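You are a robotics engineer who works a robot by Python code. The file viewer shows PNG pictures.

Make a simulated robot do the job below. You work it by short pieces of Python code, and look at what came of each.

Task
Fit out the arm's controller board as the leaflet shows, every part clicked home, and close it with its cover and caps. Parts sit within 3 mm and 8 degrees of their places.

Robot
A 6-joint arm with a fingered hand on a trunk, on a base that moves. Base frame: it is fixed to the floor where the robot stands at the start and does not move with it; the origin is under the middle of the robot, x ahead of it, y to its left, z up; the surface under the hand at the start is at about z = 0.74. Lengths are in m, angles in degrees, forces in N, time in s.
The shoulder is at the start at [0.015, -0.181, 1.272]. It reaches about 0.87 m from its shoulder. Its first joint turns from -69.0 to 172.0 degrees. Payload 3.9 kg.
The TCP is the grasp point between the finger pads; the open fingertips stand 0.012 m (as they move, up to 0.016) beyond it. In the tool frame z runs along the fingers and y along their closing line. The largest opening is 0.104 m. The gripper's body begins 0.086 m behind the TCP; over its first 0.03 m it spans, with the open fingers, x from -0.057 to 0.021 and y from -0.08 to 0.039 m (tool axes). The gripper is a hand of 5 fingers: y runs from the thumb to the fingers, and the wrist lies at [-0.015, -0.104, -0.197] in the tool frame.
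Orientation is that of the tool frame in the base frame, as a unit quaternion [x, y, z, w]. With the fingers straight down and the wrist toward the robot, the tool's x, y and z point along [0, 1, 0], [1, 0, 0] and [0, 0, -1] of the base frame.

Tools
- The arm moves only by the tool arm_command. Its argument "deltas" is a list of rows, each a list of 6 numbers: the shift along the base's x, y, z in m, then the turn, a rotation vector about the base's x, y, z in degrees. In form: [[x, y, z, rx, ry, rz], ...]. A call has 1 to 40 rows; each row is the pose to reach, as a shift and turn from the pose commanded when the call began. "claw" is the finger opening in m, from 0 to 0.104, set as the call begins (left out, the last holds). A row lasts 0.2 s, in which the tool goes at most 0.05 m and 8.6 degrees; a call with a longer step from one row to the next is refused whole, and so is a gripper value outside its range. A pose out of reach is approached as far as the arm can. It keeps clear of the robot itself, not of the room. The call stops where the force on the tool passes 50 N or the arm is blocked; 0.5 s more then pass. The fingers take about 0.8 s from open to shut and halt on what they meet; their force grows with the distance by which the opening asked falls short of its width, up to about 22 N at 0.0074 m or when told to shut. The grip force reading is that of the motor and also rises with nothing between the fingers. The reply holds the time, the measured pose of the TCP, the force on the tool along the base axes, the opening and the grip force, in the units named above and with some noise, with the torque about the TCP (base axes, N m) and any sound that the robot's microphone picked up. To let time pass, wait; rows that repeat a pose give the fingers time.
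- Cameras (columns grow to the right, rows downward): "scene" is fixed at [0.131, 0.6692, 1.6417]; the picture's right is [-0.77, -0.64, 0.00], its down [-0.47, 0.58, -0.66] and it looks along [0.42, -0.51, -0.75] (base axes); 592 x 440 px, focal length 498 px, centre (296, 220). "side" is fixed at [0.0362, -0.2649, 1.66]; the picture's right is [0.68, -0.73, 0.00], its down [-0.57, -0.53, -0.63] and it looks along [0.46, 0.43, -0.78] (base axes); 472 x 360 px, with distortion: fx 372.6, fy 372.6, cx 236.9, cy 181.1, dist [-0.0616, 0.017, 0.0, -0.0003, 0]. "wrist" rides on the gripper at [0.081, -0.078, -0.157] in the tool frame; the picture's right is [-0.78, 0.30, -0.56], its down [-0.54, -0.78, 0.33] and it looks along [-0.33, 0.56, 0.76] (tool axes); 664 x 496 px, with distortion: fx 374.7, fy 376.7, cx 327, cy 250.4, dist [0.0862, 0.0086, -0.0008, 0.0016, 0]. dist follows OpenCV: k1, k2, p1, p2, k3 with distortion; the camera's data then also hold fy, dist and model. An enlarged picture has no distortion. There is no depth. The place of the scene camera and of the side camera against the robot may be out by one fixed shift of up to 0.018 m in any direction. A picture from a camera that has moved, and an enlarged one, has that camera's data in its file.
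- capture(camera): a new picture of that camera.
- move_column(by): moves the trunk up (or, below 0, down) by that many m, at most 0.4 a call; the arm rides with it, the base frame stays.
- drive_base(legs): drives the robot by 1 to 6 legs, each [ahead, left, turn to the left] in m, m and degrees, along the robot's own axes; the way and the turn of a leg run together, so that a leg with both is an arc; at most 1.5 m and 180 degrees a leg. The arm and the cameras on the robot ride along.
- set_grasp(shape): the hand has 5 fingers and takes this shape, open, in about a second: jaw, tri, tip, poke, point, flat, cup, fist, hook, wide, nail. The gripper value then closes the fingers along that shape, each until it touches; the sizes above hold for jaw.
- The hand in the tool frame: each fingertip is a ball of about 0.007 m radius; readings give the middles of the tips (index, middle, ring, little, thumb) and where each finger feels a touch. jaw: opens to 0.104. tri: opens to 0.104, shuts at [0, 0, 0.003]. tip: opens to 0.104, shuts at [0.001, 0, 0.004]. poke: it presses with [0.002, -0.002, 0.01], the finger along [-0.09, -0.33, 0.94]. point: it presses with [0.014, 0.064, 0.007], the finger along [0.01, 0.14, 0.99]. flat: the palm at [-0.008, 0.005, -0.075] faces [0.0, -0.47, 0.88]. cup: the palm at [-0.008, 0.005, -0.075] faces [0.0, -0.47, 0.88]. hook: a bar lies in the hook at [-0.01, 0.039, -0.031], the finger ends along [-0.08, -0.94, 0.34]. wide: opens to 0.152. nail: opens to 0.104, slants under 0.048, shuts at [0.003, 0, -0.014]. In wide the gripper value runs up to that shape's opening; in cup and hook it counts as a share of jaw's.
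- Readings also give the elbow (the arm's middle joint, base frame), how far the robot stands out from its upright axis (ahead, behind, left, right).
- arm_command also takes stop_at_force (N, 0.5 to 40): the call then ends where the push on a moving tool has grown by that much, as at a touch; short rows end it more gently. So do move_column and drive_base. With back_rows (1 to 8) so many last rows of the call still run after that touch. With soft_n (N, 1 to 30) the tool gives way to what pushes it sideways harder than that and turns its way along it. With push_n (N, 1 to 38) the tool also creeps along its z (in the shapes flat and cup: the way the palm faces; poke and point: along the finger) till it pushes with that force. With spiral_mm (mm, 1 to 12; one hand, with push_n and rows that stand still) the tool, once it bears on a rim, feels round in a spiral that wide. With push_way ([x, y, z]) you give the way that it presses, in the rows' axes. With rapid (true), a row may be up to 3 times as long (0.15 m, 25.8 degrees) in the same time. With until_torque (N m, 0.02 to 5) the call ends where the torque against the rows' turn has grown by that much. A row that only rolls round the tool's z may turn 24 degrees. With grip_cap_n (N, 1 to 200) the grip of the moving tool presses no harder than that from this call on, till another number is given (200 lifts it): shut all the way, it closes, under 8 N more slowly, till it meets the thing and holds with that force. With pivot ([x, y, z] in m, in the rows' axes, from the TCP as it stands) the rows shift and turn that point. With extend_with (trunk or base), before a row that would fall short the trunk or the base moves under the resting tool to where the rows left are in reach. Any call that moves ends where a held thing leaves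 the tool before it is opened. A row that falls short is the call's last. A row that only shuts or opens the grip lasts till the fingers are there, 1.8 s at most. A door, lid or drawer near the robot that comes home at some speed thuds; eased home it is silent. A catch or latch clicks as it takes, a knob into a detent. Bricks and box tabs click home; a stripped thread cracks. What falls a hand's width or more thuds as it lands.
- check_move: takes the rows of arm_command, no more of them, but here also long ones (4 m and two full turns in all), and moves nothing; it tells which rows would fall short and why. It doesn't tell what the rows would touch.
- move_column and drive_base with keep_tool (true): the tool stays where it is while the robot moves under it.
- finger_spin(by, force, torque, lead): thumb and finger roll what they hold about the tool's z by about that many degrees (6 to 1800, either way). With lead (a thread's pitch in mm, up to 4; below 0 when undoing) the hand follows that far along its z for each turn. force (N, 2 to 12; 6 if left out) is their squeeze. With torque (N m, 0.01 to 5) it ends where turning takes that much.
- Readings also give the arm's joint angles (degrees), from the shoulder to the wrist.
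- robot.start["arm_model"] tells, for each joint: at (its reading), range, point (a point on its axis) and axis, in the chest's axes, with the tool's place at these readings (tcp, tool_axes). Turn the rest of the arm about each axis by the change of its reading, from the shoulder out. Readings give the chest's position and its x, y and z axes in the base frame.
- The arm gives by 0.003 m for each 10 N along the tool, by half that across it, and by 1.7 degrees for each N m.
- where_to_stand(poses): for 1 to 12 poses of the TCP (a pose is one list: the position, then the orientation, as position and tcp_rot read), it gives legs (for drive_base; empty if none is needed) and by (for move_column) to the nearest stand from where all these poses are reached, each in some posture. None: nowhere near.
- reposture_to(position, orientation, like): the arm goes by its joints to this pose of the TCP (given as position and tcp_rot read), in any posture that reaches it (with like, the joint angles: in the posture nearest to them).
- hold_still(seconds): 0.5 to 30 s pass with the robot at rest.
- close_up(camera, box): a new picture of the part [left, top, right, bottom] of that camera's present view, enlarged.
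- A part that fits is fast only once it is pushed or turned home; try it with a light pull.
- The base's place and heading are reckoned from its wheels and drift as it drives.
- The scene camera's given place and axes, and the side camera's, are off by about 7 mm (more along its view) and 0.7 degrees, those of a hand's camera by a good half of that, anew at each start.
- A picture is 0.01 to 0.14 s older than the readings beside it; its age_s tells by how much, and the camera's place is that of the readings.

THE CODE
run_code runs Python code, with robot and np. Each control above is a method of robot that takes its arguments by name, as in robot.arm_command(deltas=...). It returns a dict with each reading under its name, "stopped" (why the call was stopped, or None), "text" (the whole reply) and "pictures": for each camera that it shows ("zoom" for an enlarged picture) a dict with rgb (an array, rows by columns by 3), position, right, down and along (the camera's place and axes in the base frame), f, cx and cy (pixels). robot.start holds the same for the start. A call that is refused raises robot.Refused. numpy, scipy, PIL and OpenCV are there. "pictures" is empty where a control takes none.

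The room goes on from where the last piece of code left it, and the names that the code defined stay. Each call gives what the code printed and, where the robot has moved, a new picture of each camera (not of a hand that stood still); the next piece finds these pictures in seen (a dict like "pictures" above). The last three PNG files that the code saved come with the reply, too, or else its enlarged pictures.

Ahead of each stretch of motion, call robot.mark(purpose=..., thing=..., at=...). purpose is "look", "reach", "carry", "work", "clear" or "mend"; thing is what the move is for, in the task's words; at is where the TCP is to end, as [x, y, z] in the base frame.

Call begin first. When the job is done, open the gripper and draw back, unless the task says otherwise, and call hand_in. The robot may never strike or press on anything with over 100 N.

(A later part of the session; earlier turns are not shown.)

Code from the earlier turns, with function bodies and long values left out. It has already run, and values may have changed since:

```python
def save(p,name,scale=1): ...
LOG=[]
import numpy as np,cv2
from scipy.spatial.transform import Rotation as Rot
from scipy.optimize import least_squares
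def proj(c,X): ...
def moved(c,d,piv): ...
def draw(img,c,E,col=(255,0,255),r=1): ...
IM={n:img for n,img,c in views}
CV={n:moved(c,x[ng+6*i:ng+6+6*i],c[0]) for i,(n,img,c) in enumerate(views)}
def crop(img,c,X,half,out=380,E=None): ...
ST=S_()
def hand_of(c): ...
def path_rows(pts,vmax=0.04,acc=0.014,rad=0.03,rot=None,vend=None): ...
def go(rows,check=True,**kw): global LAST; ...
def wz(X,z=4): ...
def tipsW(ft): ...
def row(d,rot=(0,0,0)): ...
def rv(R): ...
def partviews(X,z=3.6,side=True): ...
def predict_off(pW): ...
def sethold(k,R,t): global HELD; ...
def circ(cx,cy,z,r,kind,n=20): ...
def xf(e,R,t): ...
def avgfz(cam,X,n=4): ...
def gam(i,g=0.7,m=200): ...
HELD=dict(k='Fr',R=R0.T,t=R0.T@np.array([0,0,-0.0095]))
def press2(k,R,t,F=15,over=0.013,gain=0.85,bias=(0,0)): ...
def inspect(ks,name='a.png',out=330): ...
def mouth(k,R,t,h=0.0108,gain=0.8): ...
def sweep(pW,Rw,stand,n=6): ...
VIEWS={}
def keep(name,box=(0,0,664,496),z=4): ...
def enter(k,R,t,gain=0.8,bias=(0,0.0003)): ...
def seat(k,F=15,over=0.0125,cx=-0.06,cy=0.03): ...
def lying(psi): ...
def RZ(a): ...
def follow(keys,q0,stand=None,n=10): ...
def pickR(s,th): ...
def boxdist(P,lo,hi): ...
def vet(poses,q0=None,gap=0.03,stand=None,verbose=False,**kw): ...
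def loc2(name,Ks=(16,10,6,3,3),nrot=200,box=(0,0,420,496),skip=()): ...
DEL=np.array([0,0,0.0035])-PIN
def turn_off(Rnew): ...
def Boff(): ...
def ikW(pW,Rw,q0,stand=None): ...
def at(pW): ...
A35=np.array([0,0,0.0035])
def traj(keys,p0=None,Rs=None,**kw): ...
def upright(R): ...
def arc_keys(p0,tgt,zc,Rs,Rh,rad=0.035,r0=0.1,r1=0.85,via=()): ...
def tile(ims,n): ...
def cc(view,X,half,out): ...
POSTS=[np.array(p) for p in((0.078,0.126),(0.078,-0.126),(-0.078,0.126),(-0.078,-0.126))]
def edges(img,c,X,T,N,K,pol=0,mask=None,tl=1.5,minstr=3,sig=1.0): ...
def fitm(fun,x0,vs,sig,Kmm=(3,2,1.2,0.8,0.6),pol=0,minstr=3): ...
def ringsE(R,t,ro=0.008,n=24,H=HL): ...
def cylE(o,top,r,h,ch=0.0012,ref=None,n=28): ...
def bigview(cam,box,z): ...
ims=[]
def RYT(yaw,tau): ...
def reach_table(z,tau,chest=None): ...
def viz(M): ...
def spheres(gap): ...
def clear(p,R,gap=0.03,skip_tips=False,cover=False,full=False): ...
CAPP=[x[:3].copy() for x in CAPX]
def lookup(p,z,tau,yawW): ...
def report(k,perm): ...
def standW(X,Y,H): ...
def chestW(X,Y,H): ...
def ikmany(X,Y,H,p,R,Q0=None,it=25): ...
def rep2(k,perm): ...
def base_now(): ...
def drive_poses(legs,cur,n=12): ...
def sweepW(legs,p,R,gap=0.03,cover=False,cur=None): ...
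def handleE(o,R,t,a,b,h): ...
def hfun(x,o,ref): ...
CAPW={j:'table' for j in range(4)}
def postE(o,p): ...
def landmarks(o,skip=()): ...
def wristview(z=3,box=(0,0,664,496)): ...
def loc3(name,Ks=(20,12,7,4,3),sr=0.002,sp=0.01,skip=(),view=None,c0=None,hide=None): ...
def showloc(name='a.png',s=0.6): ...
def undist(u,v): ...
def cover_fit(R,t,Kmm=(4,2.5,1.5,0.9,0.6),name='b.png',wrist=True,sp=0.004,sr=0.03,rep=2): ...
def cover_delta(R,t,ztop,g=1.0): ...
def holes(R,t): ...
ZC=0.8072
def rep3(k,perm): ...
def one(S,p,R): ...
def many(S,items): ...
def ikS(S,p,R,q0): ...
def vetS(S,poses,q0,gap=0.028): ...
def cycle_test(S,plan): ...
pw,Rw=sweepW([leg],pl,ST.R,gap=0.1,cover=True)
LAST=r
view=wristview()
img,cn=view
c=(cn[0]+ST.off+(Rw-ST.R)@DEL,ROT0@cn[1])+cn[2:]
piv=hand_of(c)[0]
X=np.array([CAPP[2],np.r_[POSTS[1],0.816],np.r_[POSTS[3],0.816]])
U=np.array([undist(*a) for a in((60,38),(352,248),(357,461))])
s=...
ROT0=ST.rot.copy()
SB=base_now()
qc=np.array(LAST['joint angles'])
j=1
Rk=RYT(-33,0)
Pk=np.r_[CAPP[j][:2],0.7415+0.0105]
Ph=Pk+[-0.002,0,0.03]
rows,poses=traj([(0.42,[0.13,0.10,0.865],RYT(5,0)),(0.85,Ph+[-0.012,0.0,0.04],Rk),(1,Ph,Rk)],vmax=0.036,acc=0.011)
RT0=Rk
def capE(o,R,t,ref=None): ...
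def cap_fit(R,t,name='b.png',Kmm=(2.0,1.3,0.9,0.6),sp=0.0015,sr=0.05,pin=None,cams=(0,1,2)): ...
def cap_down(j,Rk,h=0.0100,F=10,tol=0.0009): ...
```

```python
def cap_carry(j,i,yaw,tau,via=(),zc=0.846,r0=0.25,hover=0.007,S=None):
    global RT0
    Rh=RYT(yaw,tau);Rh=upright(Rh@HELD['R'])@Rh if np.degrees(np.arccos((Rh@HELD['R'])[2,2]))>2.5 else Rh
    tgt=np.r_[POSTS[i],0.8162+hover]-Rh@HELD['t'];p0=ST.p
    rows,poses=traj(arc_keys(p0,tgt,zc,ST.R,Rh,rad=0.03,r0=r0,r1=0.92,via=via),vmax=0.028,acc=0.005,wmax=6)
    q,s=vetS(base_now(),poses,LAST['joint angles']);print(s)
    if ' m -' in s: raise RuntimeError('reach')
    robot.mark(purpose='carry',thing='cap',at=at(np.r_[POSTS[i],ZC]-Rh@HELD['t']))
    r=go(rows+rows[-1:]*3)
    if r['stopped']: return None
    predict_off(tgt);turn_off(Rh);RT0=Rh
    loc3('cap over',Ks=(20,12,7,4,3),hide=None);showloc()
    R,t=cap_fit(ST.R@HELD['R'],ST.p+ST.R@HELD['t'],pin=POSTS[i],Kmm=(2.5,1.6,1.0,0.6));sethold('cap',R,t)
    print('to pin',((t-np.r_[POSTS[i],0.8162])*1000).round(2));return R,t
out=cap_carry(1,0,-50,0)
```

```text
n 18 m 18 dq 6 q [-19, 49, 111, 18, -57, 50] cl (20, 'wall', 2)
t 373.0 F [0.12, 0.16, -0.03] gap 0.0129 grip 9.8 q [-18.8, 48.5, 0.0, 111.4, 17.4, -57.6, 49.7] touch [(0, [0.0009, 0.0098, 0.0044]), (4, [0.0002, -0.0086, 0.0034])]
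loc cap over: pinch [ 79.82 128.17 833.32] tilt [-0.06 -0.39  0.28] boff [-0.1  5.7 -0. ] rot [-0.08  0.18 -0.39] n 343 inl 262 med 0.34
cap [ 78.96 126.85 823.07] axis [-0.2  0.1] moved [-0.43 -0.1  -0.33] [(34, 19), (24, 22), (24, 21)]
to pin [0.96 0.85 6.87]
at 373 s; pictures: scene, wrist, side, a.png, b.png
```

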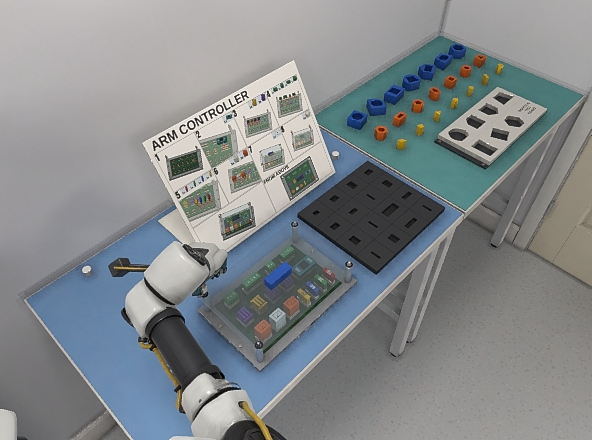

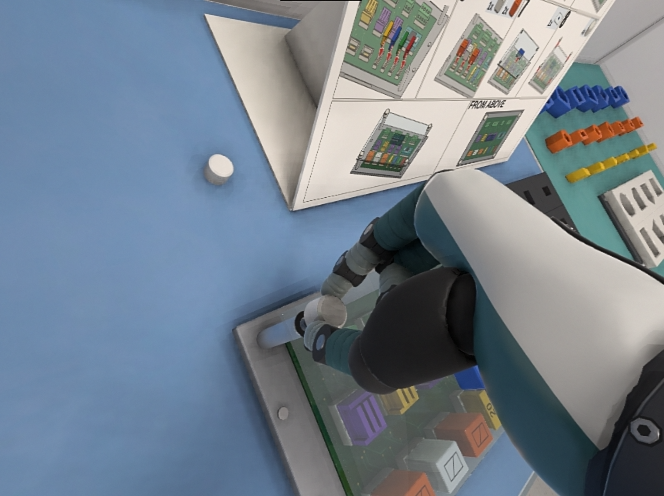

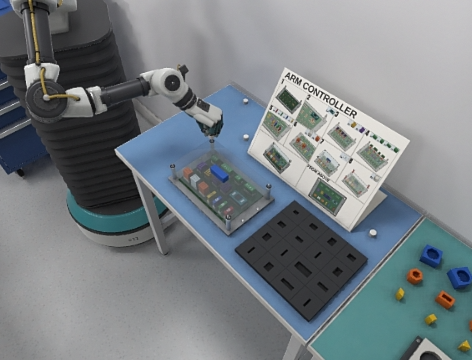

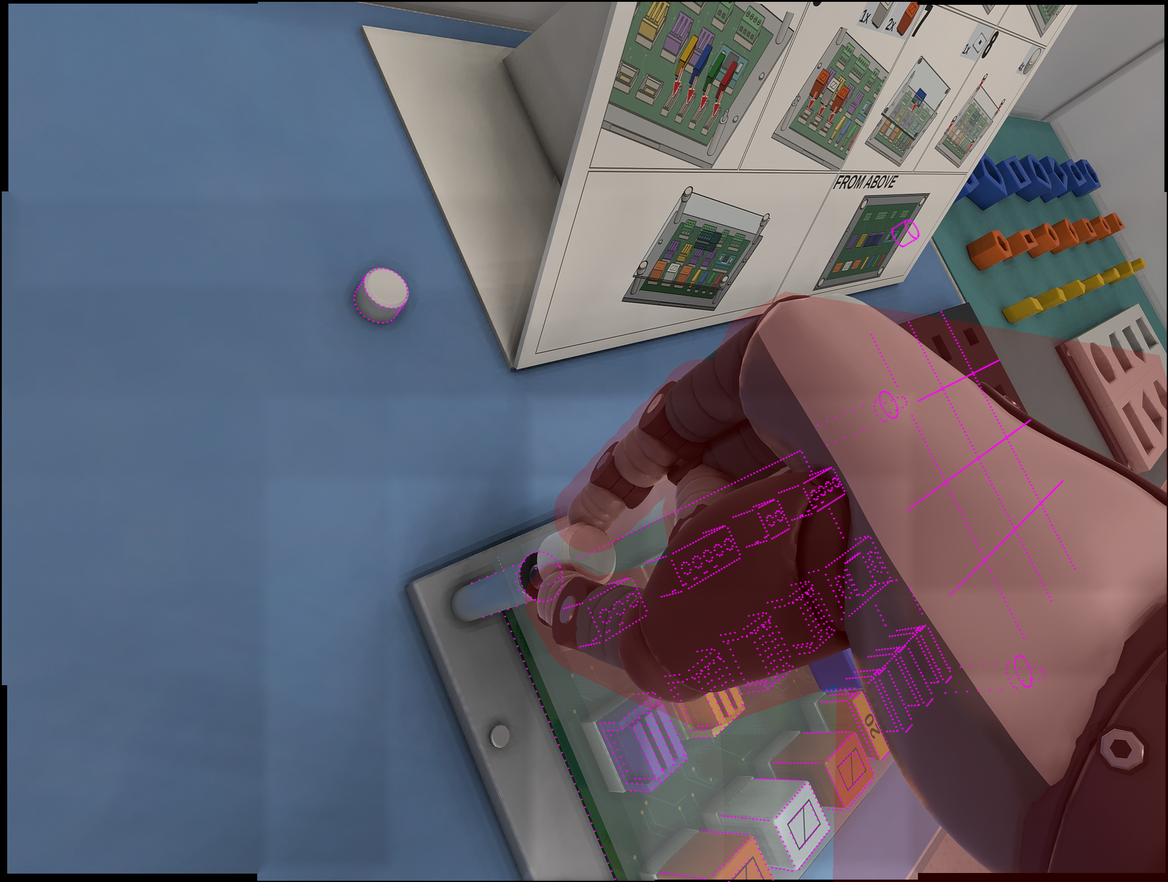

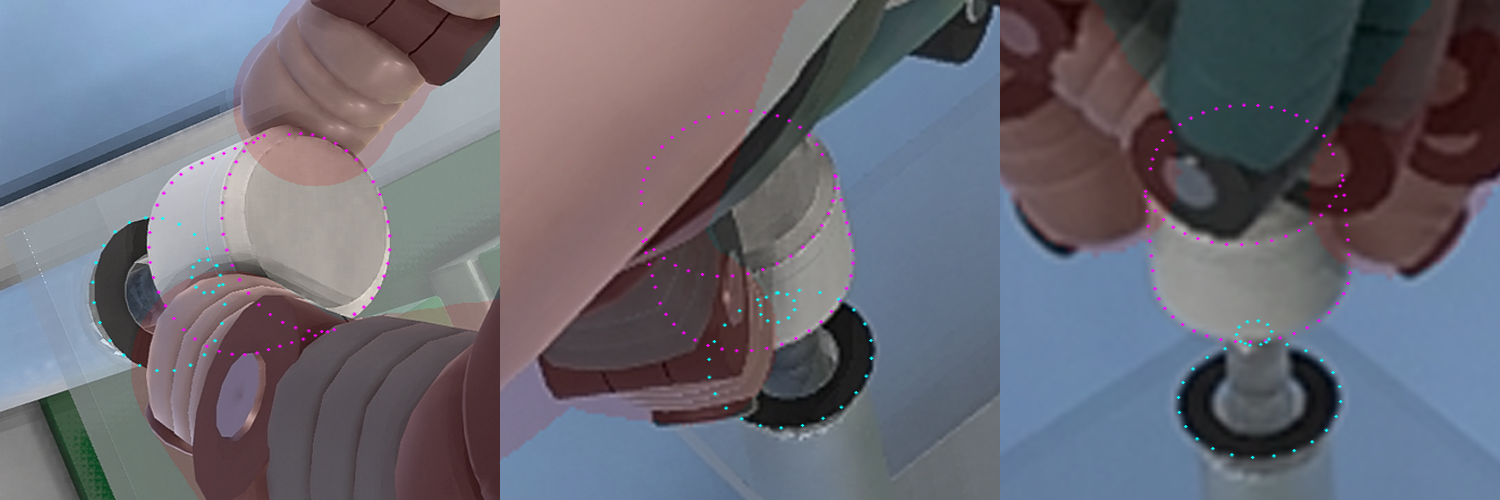

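```python
def cap_look(i,name='b.png'):
    loc3('cap',Ks=(8,5,3,3))
    R,t=cap_fit(ST.R@HELD['R'],ST.p+ST.R@HELD['t'],pin=POSTS[i],name=name);sethold('cap',R,t)
    print('to seat',((t-np.r_[POSTS[i],ZC])*1000).round(2));return R,t
def cap_enter(i,R,t,gain=0.85,depth=0.008):
    d=(POSTS[i]-t[:2])*gain;h=t[2]-0.8162
    robot.mark(purpose='work',thing='cap',at=at(ST.p-[0,0,t[2]-ZC]))
    zs=np.r_[h*0.3,h-0.002,np.arange(h-0.0005,h+depth,0.0017),h+depth,h+depth]
    r=go([row([d[0],d[1],-z]) for z in zs],stop_at_force=5)
    return cap_look(i)
R,t=out
R,t=cap_enter(0,R,t)
```

```text
t 375.1 F [-0.67, 0.06, 1.1] gap 0.013 grip 9.9 q [-17.8, 45.6, 0.0, 109.0, 16.4, -56.5, 47.1] touch [(0, [0.0002, 0.0098, 0.0043]), (4, [-0.0006, -0.0091, 0.0028])]
loc cap: pinch [ 79.08 126.76 818.88] tilt [-0.1  -0.5   0.29] boff [-1.5  4.8  1.5] rot [-0.    0.18 -0.34] n 264 inl 204 med 0.32
cap [ 78.3  125.68 809.25] axis [0.  0.7] moved [0.11 0.3  0.61] [(33, 25), (23, 22), (28, 26)]
to seat [ 0.3  -0.32  2.05]
at 375 s; pictures: scene, wrist, side, b.png
```

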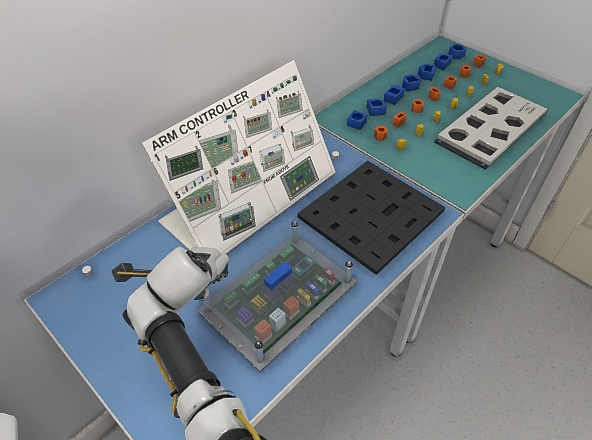

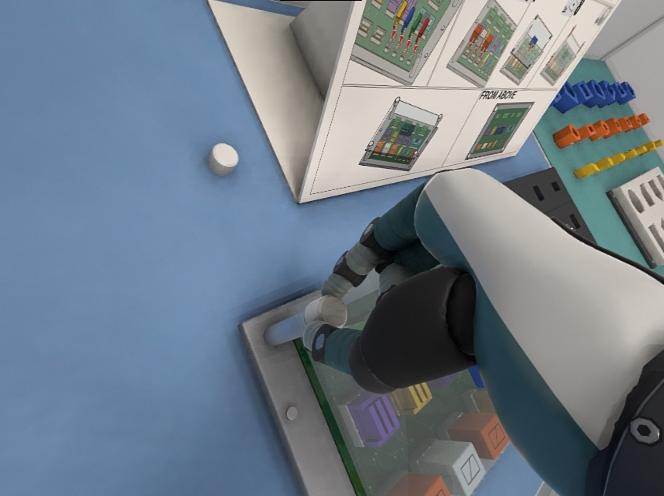

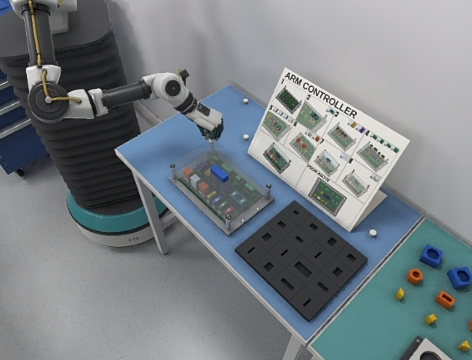

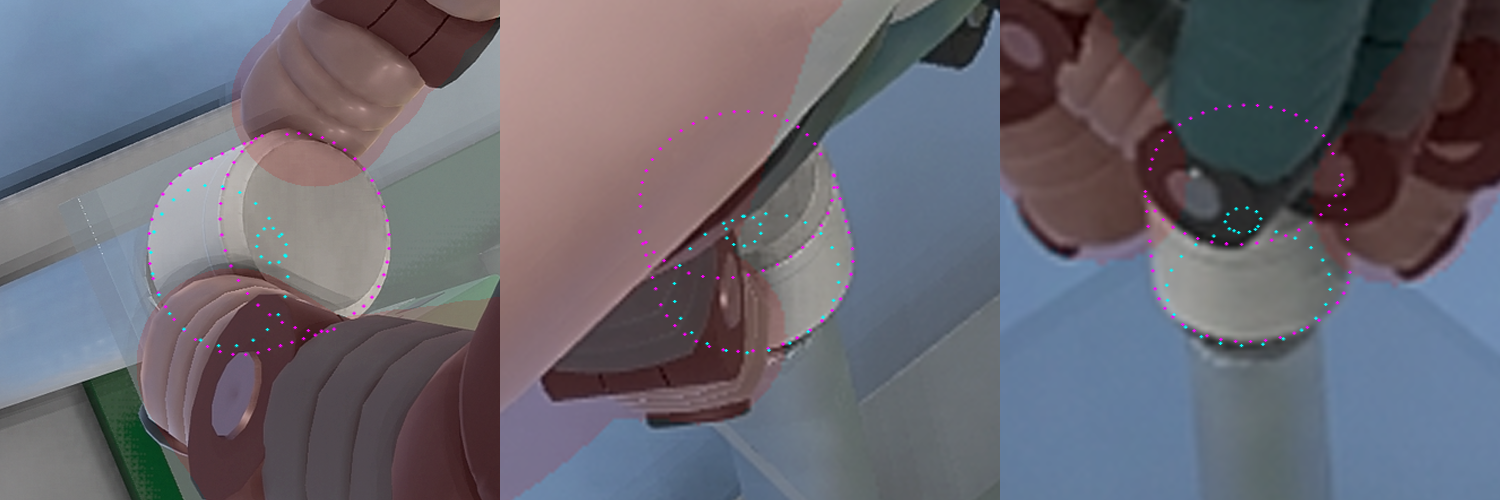

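```python
zs=[0.0008,0.002,0.0035,0.005,0.0065,0.008,0.0092,0.0092]
r=go([row([0,0,-z]) for z in zs],stop_at_force=18,grip_cap_n=15)
R,t=cap_look(0);print(LAST['fingertips'])
```

```text
t 376.9 F [-0.2, 2.2, 10.3] gap 0.0143 grip 14.6 q [-17.1, 44.3, 0.0, 108.0, 15.8, -56.0, 45.9] HEARD snap touch [(0, [0.0002, 0.0089, 0.0031]), (4, [-0.0014, -0.0104, 0.003])]
loc cap: pinch [ 80.1  127.61 814.42] tilt [-0.28 -0.63  0.43] boff [-0.9  5.2  1.7] rot [-0.06  0.08 -0.4 ] n 234 inl 198 med 0.29
cap [ 78.05 125.82 808.08] axis [-0.1  0.4] moved [-1.3  -0.73  3.29] [(27, 23), (23, 23), (23, 21)]
to seat [ 0.05 -0.18  0.88]
[[0.0011, 0.0124, 0.0032], [-0.0078, -0.0018, -0.0598], [-0.025, -0.0031, -0.0658], [-0.0373, -0.0059, -0.071], [-0.0001, -0.0139, 0.0033]]
at 377 s; pictures: scene, wrist, side, b.png
```

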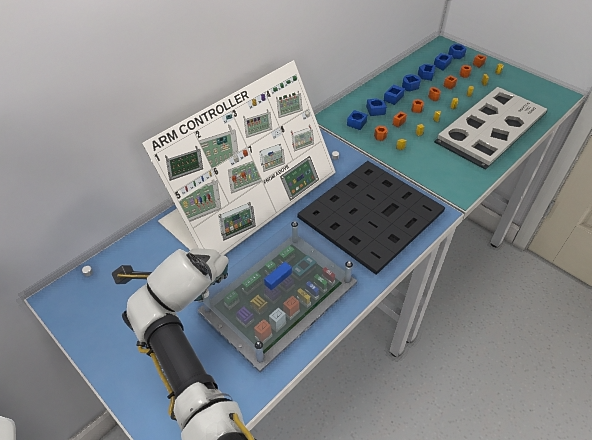

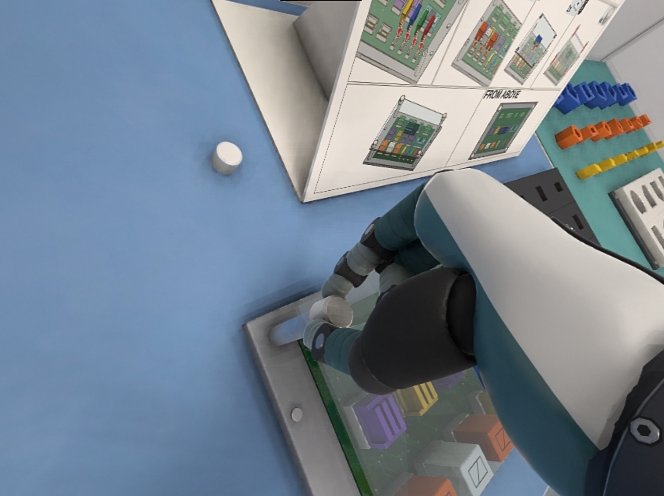

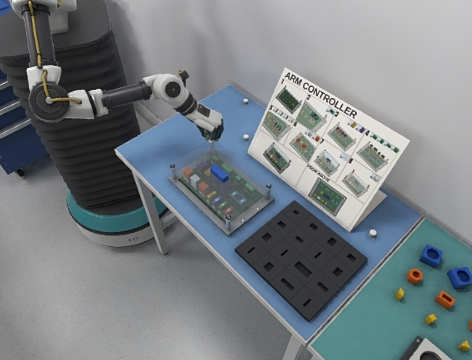

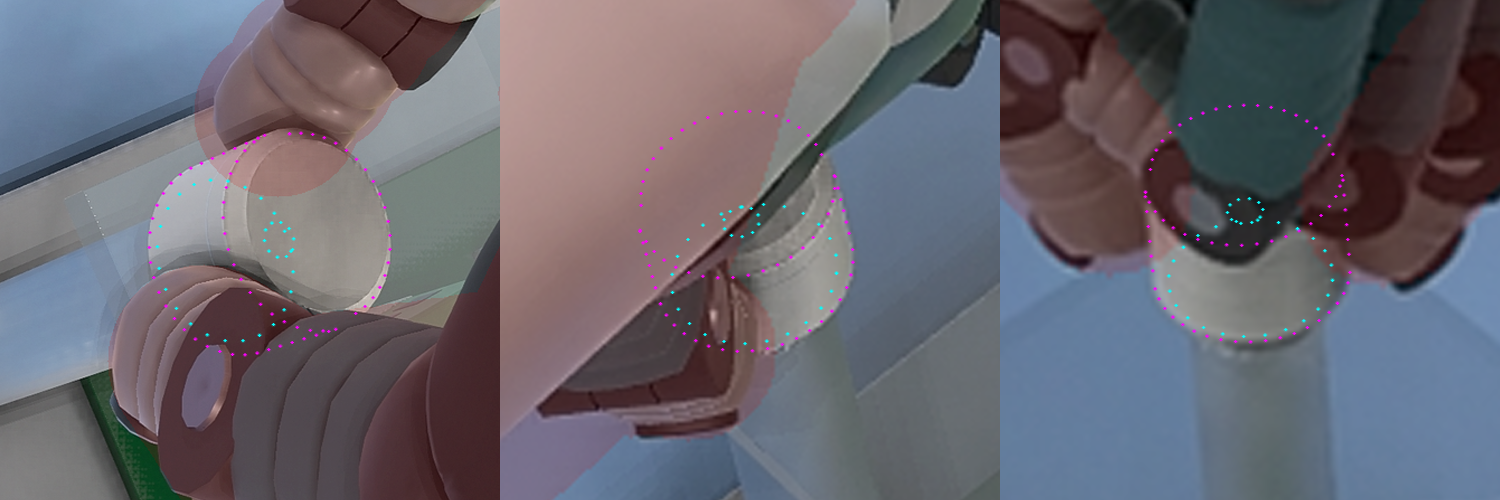

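```python
r=go([row([0,0,z]) for z in(0.003,0.0058,0.0078,0.0085,0.0085,0.0085)])
HELD['t']=ST.R.T@(np.r_[POSTS[0],ZC+0.0008]-(ST.p+[-0.001,-0.001,0.0015]))
R,t=cap_look(0)
```

```text
t 378.2 F [2.2, 2.72, -2.5] gap 0.014 grip 14.9 q [-17.7, 45.2, 0.0, 108.6, 16.3, -56.2, 46.8] touch [(0, [0.0004, 0.01, 0.0044]), (4, [0.0, -0.0091, 0.0032])]
loc cap: pinch [ 79.57 127.25 816.23] tilt [ 0.06 -0.52  0.31] boff [-1.8  4.6  0.5] rot [-0.09  0.14 -0.38] n 247 inl 212 med 0.31
cap [ 78.   125.83 807.95] axis [ 0.1 -0.5] moved [-0.45 -0.93 -0.36] [(39, 30), (28, 24), (28, 24)]
to seat [-0.   -0.17  0.75]
at 378 s; pictures: scene, wrist, side, b.png
```

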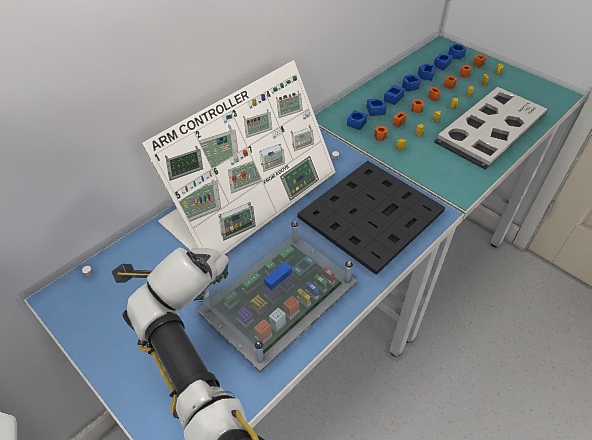

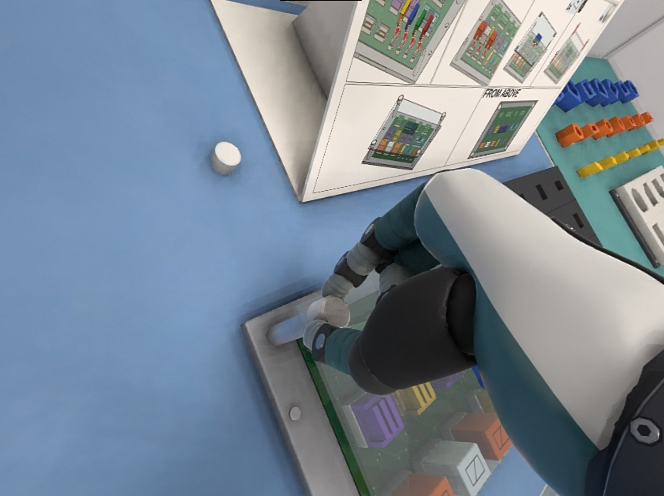

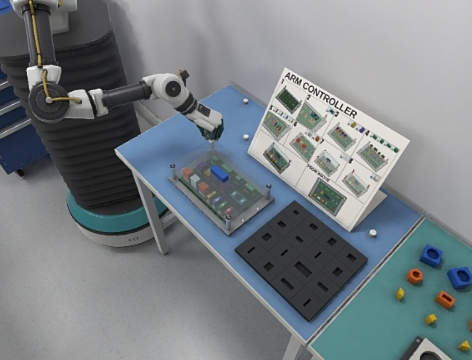

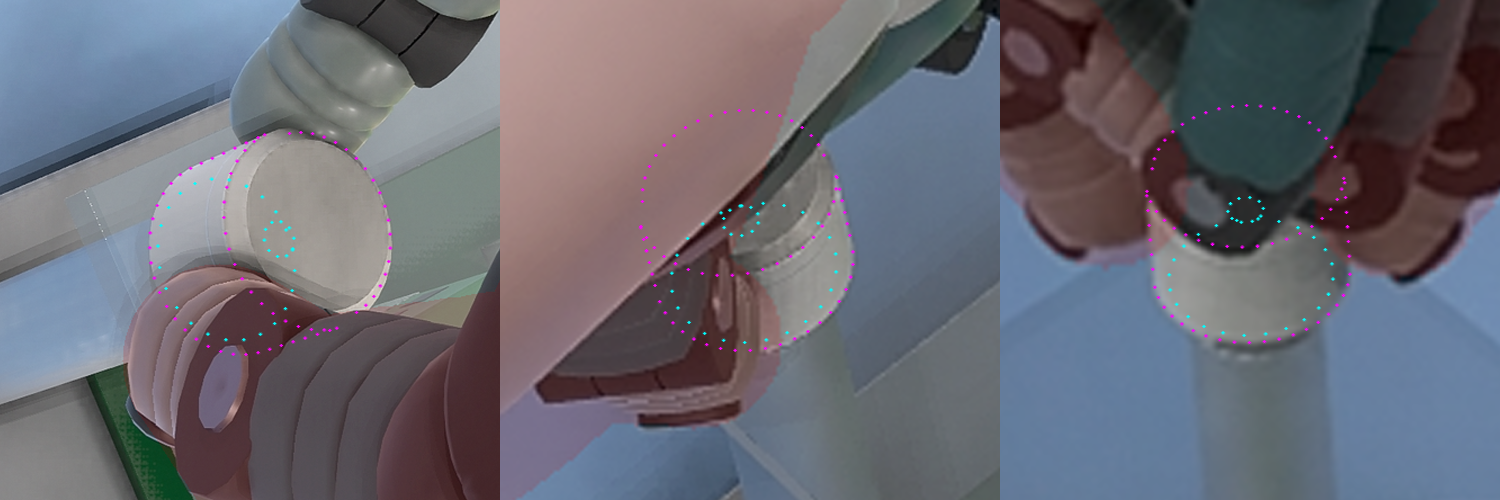

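```python
CAPW[1]='post';CAPP[1]=np.r_[POSTS[0],ZC+0.0007+0.0141];SB=base_now();print(SB)
def plan_test(plan):
    prev=(ST.p,ST.R);q=np.array(LAST['joint angles'])
    for j,tau,y0,i,y1,via in plan:
        Pk=np.r_[CAPP[j][:2],0.7515];Rk=RYT(y0,tau);Pp=np.r_[POSTS[i],0.816];Rp=RYT(y1,tau)
        q,s0=vetS(SB,traj(arc_keys(prev[0],Pk,0.855,prev[1],Rk,r0=0.1,r1=0.7),*prev)[1],q)
        q,s1=vetS(SB,traj(arc_keys(Pk,Pp,0.85,Rk,Rp,r0=0.22,r1=0.92,via=via),Pk,Rk,vmax=0.028,wmax=6)[1],q);prev=(Pp,Rp)
        print('  cap',j,'reach:',s0,'\n        carry:',s1)
for plan in([(0,17,-52,3,-100,()),(2,-20,15,2,-90,())],[(0,17,-52,3,-90,()),(2,-20,15,2,-100,())],[(0,17,-52,2,20,()),(2,-20,15,3,-40,())],[(0,17,-52,2,35,()),(2,-20,20,3,-30,())],
            [(2,-20,15,3,-40,()),(0,17,-52,2,25,())],[(2,-20,15,2,-95,()),(0,17,-52,3,-100,())]):
    print(plan);plan_test(plan)
```

```text
[ -0.075    0.6983 -25.06  ]
[(0, 17, -52, 3, -100, ()), (2, -20, 15, 2, -90, ())]
  cap 0 reach: n 14 m 12 dq 9 q [18, 1, 73, -4, -50, 34] cl (22, 'wall', 2) 
        carry: n 26 m 12 dq 8 q [-5, 58, 60, 35, -36, 73] cl (16, 'parts', 5)
  cap 2 reach: n 23 m 15 dq 13 q [12, 28, 78, 46, -52, -59] cl (17, 'leaflet', 13) 
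        carry: n 24 m 16 dq 10 q [-26, 45, 112, 1, -91, 77] cl (17, 'leaflet', 13)
[(0, 17, -52, 3, -90, ()), (2, -20, 15, 2, -100, ())]
  cap 0 reach: n 14 m 12 dq 9 q [18, 1, 73, -4, -50, 34] cl (22, 'wall', 2) 
        carry: n 26 m 12 dq 11 q [-5, 60, 58, 49, -31, 53] cl (18, 'parts', 5)
  cap 2 reach: n 22 m 13 dq 12 q [12, 28, 78, 46, -52, -59] cl (17, 'leaflet', 13) 
        carry: n 26 m 8 dq 10 q [-20, 42, 108, 1, -99, 80] cl (17, 'leaflet', 13)
[(0, 17, -52, 2, 20, ()), (2, -20, 15, 3, -40, ())]
  cap 0 reach: n 14 m 12 dq 9 q [18, 1, 73, -4, -50, 34] cl (22, 'wall', 2) 
        carry: n 22 m 12 dq 17 q [-26, 77, 75, 131, -64, -79] cl (22, 'wall', 2)
  cap 2 reach: n 14 m 13 dq 22 q [12, 28, 78, 46, -52, -59] cl (17, 'leaflet', 13) 
        carry: n 20 m 16 dq 7 q [-2, 59, 61, 47, -33, -7] cl (17, 'leaflet', 13)
[(0, 17, -52, 2, 35, ()), (2, -20, 20, 3, -30, ())]
  cap 0 reach: n 14 m 12 dq 9 q [18, 1, 73, -4, -50, 34] cl (22, 'wall', 2) 
        carry: n 24 m 12 dq 11 q [-12, 69, 72, 114, -81, -83] cl (22, 'wall', 2)
  cap 2 reach: n 14 m 22 dq 15 q [13, 29, 76, 51, -54, -66] cl (18, 'leaflet', 13) 
        carry: n 20 m 15 dq 9 q [-2, 61, 59, 64, -31, -29] cl (18, 'leaflet', 13)
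[(2, -20, 15, 3, -40, ()), (0, 17, -52, 2, 25, ())]
  cap 2 reach: n 14 m 24 dq 12 q [12, 28, 78, 46, -52, -59] cl (17, 'leaflet', 13) 
        carry: n 20 m 16 dq 7 q [-2, 59, 61, 47, -33, -7] cl (17, 'leaflet', 13)
  cap 0 reach: n 21 m 12 dq 11 q [18, 1, 73, -4, -50, 34] cl (22, 'wall', 2) 
        carry: n 23 m 12 dq 14 q [-21, 74, 74, 125, -70, -79] cl (22, 'wall', 2)
[(2, -20, 15, 2, -95, ()), (0, 17, -52, 3, -100, ())]
  cap 2 reach: n 14 m 24 dq 12 q [12, 28, 78, 46, -52, -59] cl (17, 'leaflet', 13) 
        carry: n 25 m 12 dq 10 q [-23, 43, 110, 0, -95, 78] cl (17, 'leaflet', 13)
  cap 0 reach: n 18 m 7 dq 8 q [18, 1, 73, -4, -50, 34] cl (22, 'wall', 2) 
        carry: n 26 m 12 dq 8 q [-5, 58, 60, 35, -36, 73] cl (16, 'parts', 5)
at 378 s; pictures: none, as the robot has not moved
```

```python
def cap_reach(j,yaw,tau,zc=0.852,via=(),r0=0.1,r1=0.7,back=(0,0),first=2,p0=None):
    global RT0
    Rk=RYT(yaw,tau);Pk=np.r_[CAPP[j][:2],0.7515];Ph=Pk+[back[0],back[1],0.028]
    p0=ST.p if p0 is None else p0
    rows,poses=traj(arc_keys(p0,Ph,zc,ST.R,Rk,rad=0.04,r0=r0,r1=r1,via=via),p0,vmax=0.036,acc=0.010)
    q,s=vetS(base_now(),poses,LAST['joint angles']);print(s)
    if ' m -' in s: raise RuntimeError('reach')
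    robot.mark(purpose='reach',thing='cap',at=at(Pk))
    r=go([row([0,0,0])]*first+rows+rows[-1:]*2,claw=0.029)
    predict_off(Ph);turn_off(Rk);RT0=Rk
    loc3('over cap',Ks=(24,14,9,6,4,3),sr=0.0012);showloc(s=0.5);print('err',((ST.p-Pk)*1000).round(1));return Rk
Rk=cap_reach(0,-52,17,back=(-0.003,0),p0=ST.p+[-0.001,-0.001,0.0013])
```

```text
n 14 m 12 dq 9 q [17, 1, 80, -3, -56, 34] cl (25, 'wall', 2)
t 383.9 F [0.16, -0.14, -0.15] gap 0.0309 grip 0.1 q [17.3, 0.7, 0.0, 79.5, -3.7, -55.6, 33.4]
loc over cap: pinch [340.17 247.57 774.14] tilt [-0.13  0.17 -0.03] boff [-2.   4.1 -2.7] rot [-0.08  0.16 -0.35] n 26 inl 22 med 0.22
err [-1.6 -0.5 22.6]
at 384 s; pictures: scene, wrist, side, a.png
```

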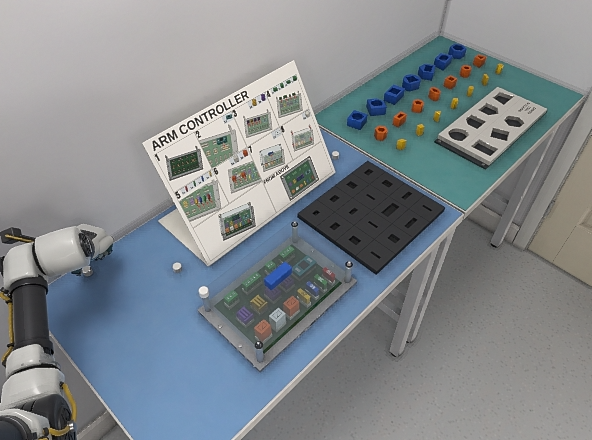

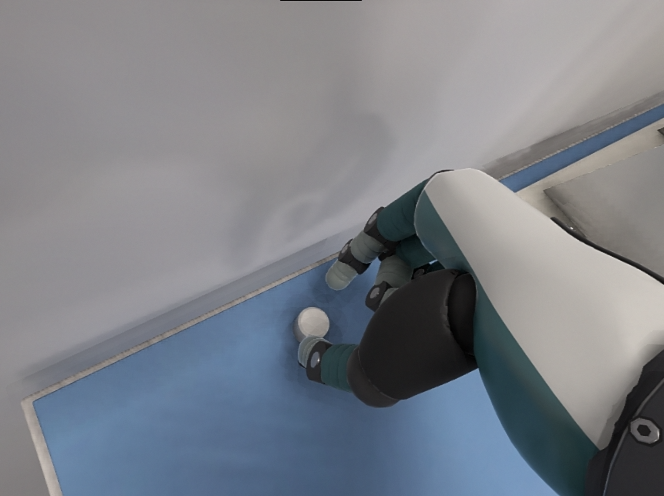

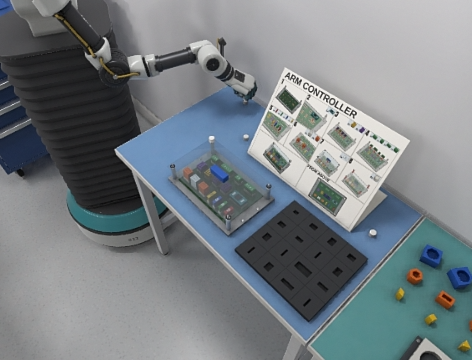

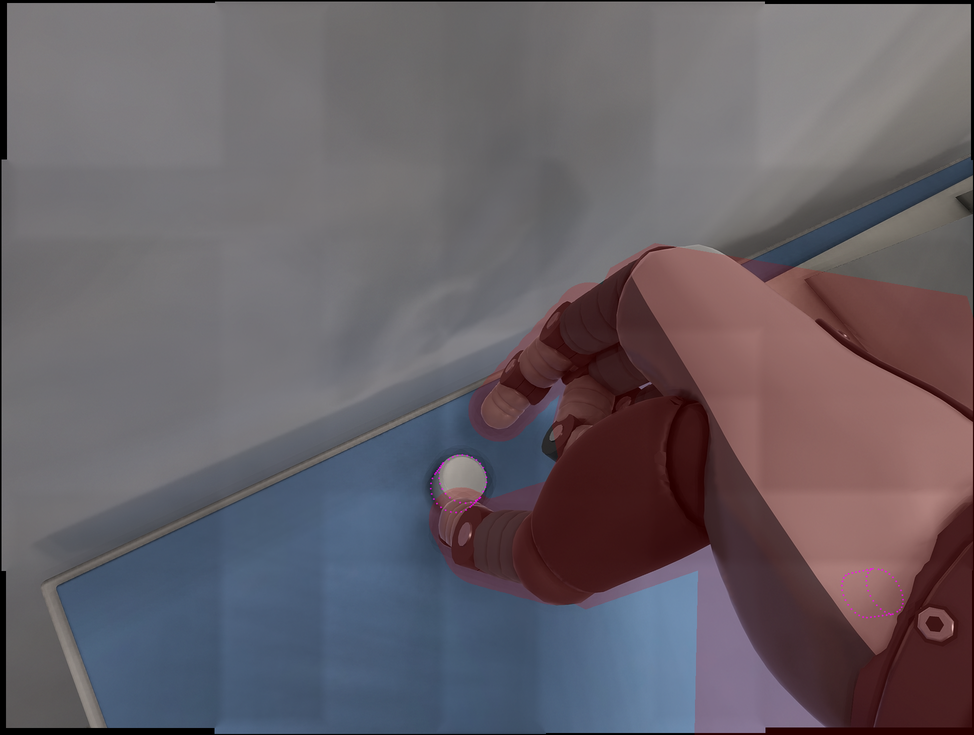

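```python
def lineE(a,b,n,step=0.004):
    a,b=np.array(a,float),np.array(b,float);L=np.linalg.norm(b-a);u=np.linspace(0,1,int(L/step))[:,None];m=len(u)
    return np.c_[a+(b-a)*u,np.tile((b-a)/L,(m,1)),np.tile(n,(m,1)),np.ones(m),np.zeros(m)]
ZT=0.7415
for cam in('scene','side'):
    vs=[avgfz(cam,X,3) for X in([0.374,0.34,ZT],[0.374,0.15,ZT],[0.25,0.372,ZT],[0.1,0.372,ZT])]
    fun=lambda x,o,ref:np.vstack([lineE((x[0],0.08,ZT),(x[0],0.365,ZT),(1,0,0)),lineE((0.0,x[1],ZT),(0.365,x[1],ZT),(0,1,0))])
    x,info=fitm(fun,[0.3745,0.372],vs,[0.005,0.005],Kmm=(2.5,1.5,1.0));print(cam,x*1000,info)
    if cam=='scene':xl=x;ims=[crop(*vs[0],[0.374,0.372,ZT],0.02,500,fun(x,None,None))[0]]
    else: ims.append(crop(*vs[0],[0.374,0.372,ZT],0.02,500,fun(x,None,None))[0])
vs=[VIEWS['S4']];x,info=fitm(fun,xl,vs,[0.005,0.005],Kmm=(2.5,1.5,1.0));print('wrist S4',x*1000,info)
ims.append(crop(ST.img,ST.c,[0.374,0.372,ZT],0.02,500,fun(xl,None,None))[0])
save(np.hstack(ims),'a.png')
```

```text
scene [375.8314 372.5115] [(10, 8), (27, 21), (1, 1), (0, 0)]
side [374.2555 373.9907] [(71, 69), (46, 43), (72, 72), (57, 57)]
wrist S4 [375.0987 373.5406] [(25, 25)]
at 384 s; pictures: a.png
```

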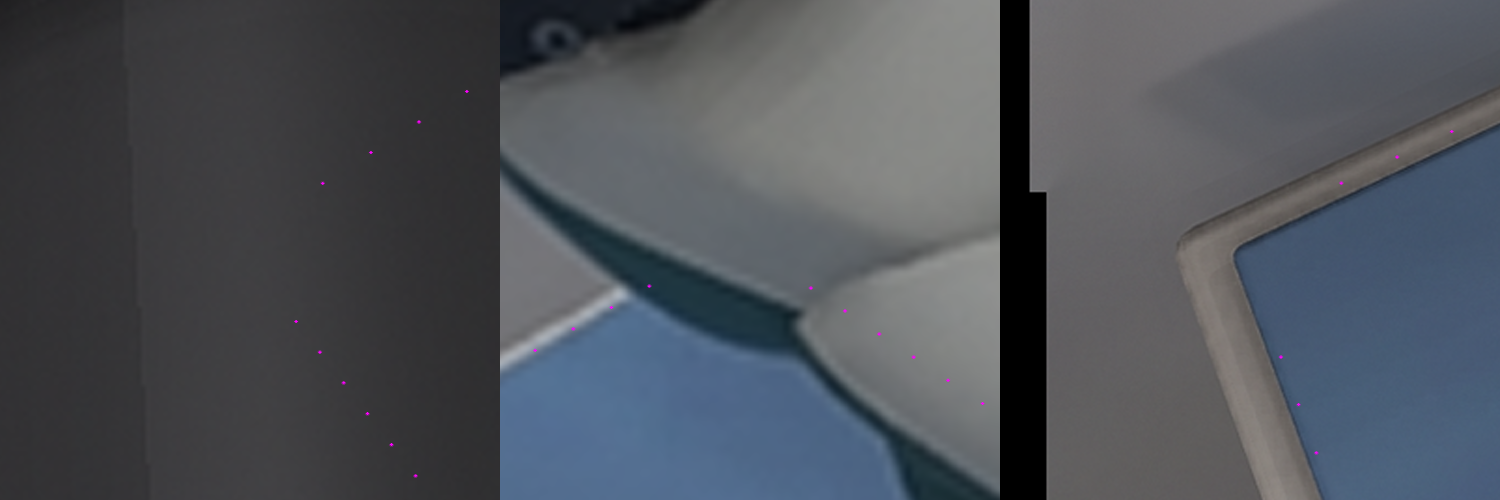

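```python
for n in('scene','side','w1'):
    x,info=fitm(fun,[0.3748,0.3737],[(IM[n],CV[n])],[0.005,0.005],Kmm=(1.5,1.0));print(n,x*1000,info)
LINES=[lineE((0.3748,0.07,ZT),(0.3748,0.368,ZT),(1,0,0),0.006),lineE((0.0,0.3738,ZT),(0.368,0.3738,ZT),(0,1,0),0.006)]
ST.off=ST.off+[0,0,0.002]
loc3('over cap',Ks=(7,5,4,3),sr=0.0012);showloc(s=0.5)
ims=[]
for cam in('scene','side'):
    X=ST.p;i,c=avgfz(cam,X,3);o,c2=crop(gam(i,0.8,230),c,X-[0,0,0.008],0.04,600)
    for P in tipsW(LAST['fingertips']):
        u,v=proj(c2,P);cv2.circle(o,(int(u),int(v)),int(0.007*c2[2]/((P-c2[0])@c2[1][:,2])),(255,0,255),1)
    ims.append(o)
save(np.hstack(ims),'b.png')
```

```text
scene [375.776 373.7  ] [(58, 58)]
side [374.0254 373.9318] [(148, 147)]
w1 [375.2468 373.7   ] [(62, 60)]
loc over cap: pinch [339.98 247.99 774.99] tilt [-0.12  0.17 -0.03] boff [-2.2  4.5 -1.9] rot [-0.08  0.16 -0.35] n 57 inl 54 med 0.07
at 384 s; pictures: a.png, b.png
```

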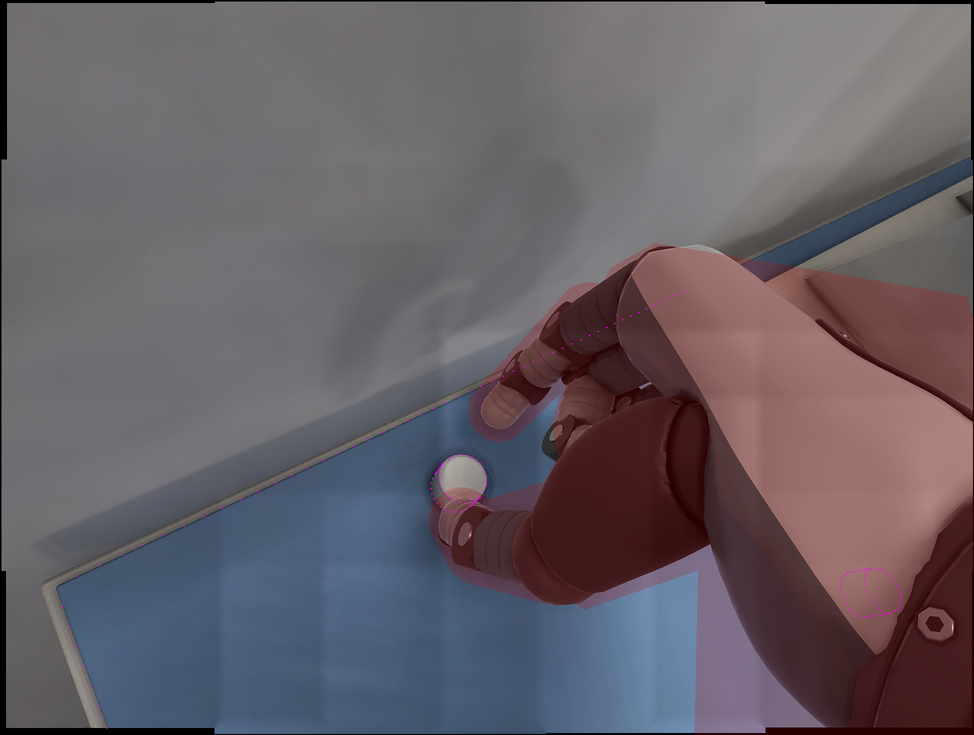

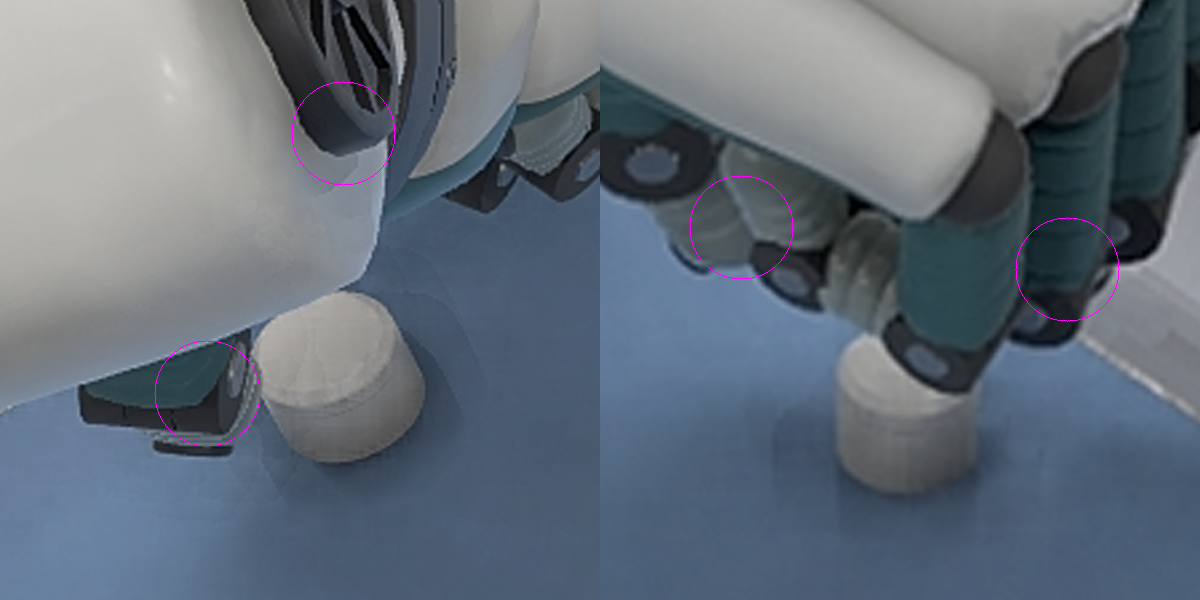

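```python
out=cap_down(0,Rk,h=0.0097)
```

```text
t 385.3 F [0.02, 0.16, 0.14] gap 0.0309 grip 0.1 q [17.5, 0.6, 0.0, 75.0, -4.0, -51.2, 33.8]
loc at cap: pinch [340.35 248.4  753.01] tilt [-0.09  0.22 -0.12] boff [-1.2  4.6 -0.4] rot [-0.09  0.16 -0.31] n 72 inl 66 med 0.34
err [-1.5  0.3  1.8] tool [-0.4 -1.2 -2. ]
t 386.1 F [-0.19, -0.16, 0.01] gap 0.0309 grip 0.1 q [17.9, 0.6, 0.0, 74.1, -4.0, -50.9, 33.8]
loc at cap: pinch [342.3  247.48 751.71] tilt [-0.15  0.04 -0.04] boff [-0.5  4.4 -2.5] rot [-0.08  0.16 -0.34] n 70 inl 64 med 0.10
err [ 0.5 -0.6  0.5] tool [ 0.2  0.8 -0.5]
t 387.9 F [0.04, -0.09, 0.32] gap 0.0159 grip 10.1 q [17.9, 0.6, 0.0, 74.2, -4.0, -50.9, 33.8] touch [(0, [0.0006, 0.0093, 0.0042]), (4, [0.0002, -0.0091, 0.004])]
cap [342.85 247.91 741.3 ] axis [-1.1  2. ] moved [ 0.9   0.07 -0.2 ] [(34, 27), (10, 9), (19, 10)]
in hand [-2.36 -0.02 10.16] [[0.0013, 0.0139, 0.0042], [-0.0078, -0.0045, -0.0546], [-0.0256, -0.0071, -0.0609], [-0.0356, -0.0078, -0.068], [0.0001, -0.0143, 0.0025]]
at 388 s; pictures: scene, wrist, side, b.png
```

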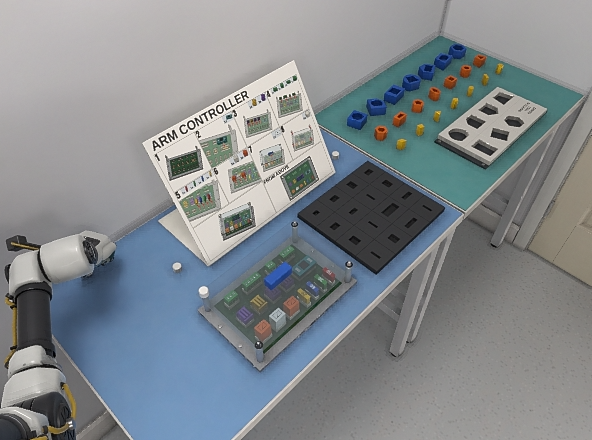

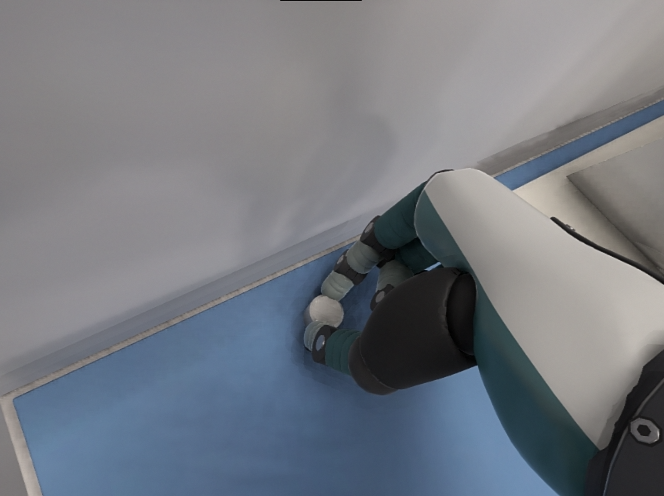

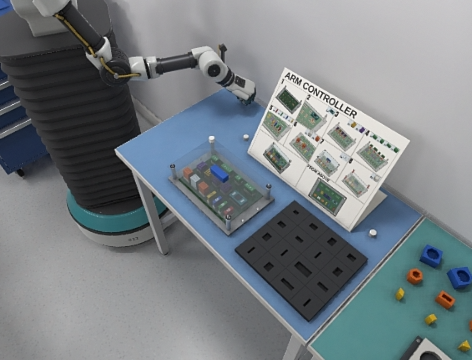

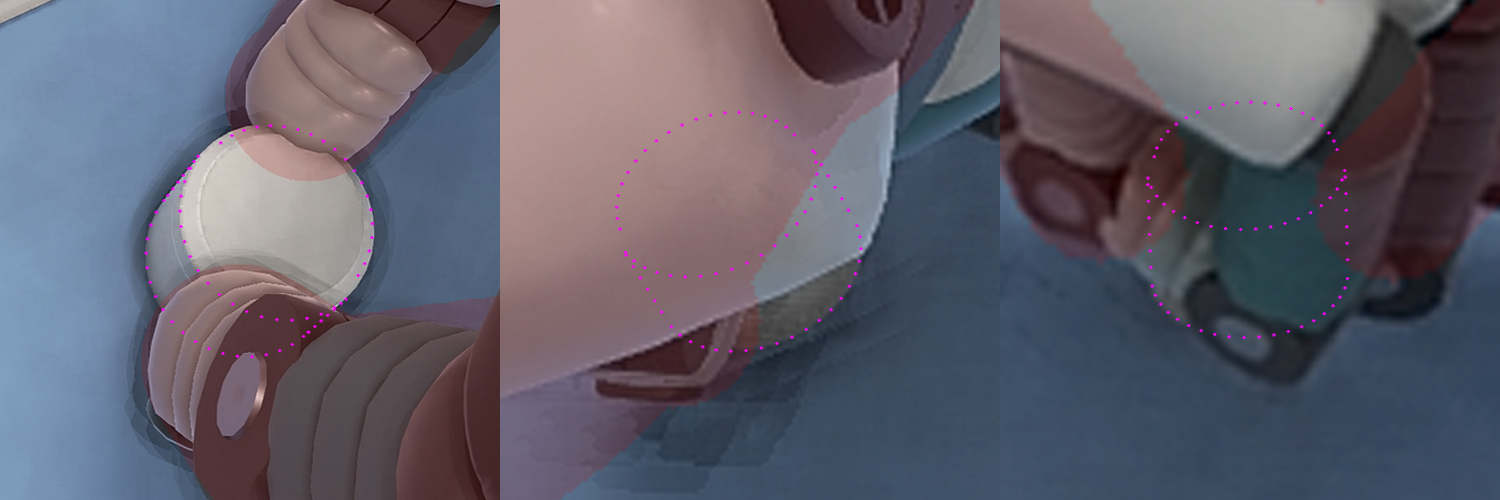

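```python
R,t=out;sethold('cap',np.eye(3),np.r_[t[:2],0.7415])
X=t+[0,0,0.010];i,c=wz(X,6)
o,c2=crop(gam(i,0.9,235),c,X,0.02,800)
for P in tipsW(LAST['fingertips']):
    u,v=proj(c2,P);cv2.circle(o,(int(u),int(v)),int(0.007*c2[2]/((P-c2[0])@c2[1][:,2])),(255,0,255),1)
i2,cs_=avgfz('scene',X,4);o2,c3=crop(gam(i2,0.8,230),cs_,X,0.025,800,capE(cs_[0],np.eye(3),np.r_[t[:2],0.7415]))
for P in tipsW(LAST['fingertips']):
    u,v=proj(c3,P);cv2.circle(o2,(int(u),int(v)),int(0.007*c3[2]/((P-c3[0])@c3[1][:,2])),(0,255,255),1)
save(np.hstack([o,o2]),'a.png')
for k in range(3): loc3('again',Ks=(6,4,3,3),sr=0.0012)
print(LAST['position'],[ (r['t'],r['position']) for r in LOG if 366<r['t']<369])
```

```text
loc again: pinch [342.1  247.41 752.09] tilt [-0.17  0.02 -0.05] boff [-0.4  4.4 -2.5] rot [-0.08  0.16 -0.35] n 32 inl 32 med 0.03
loc again: pinch [342.1  247.41 752.09] tilt [-0.17  0.02 -0.05] boff [-0.4  4.4 -2.5] rot [-0.08  0.16 -0.35] n 32 inl 32 med 0.03
loc again: pinch [342.1  247.41 752.09] tilt [-0.17  0.02 -0.05] boff [-0.4  4.4 -2.5] rot [-0.08  0.16 -0.35] n 32 inl 32 med 0.03
[0.8866, 0.4711, 0.7577] [(366.6, [0.8654, 0.4067, 0.7554]), (368.0, [0.8647, 0.4071, 0.7537])]
at 388 s; pictures: a.png
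```

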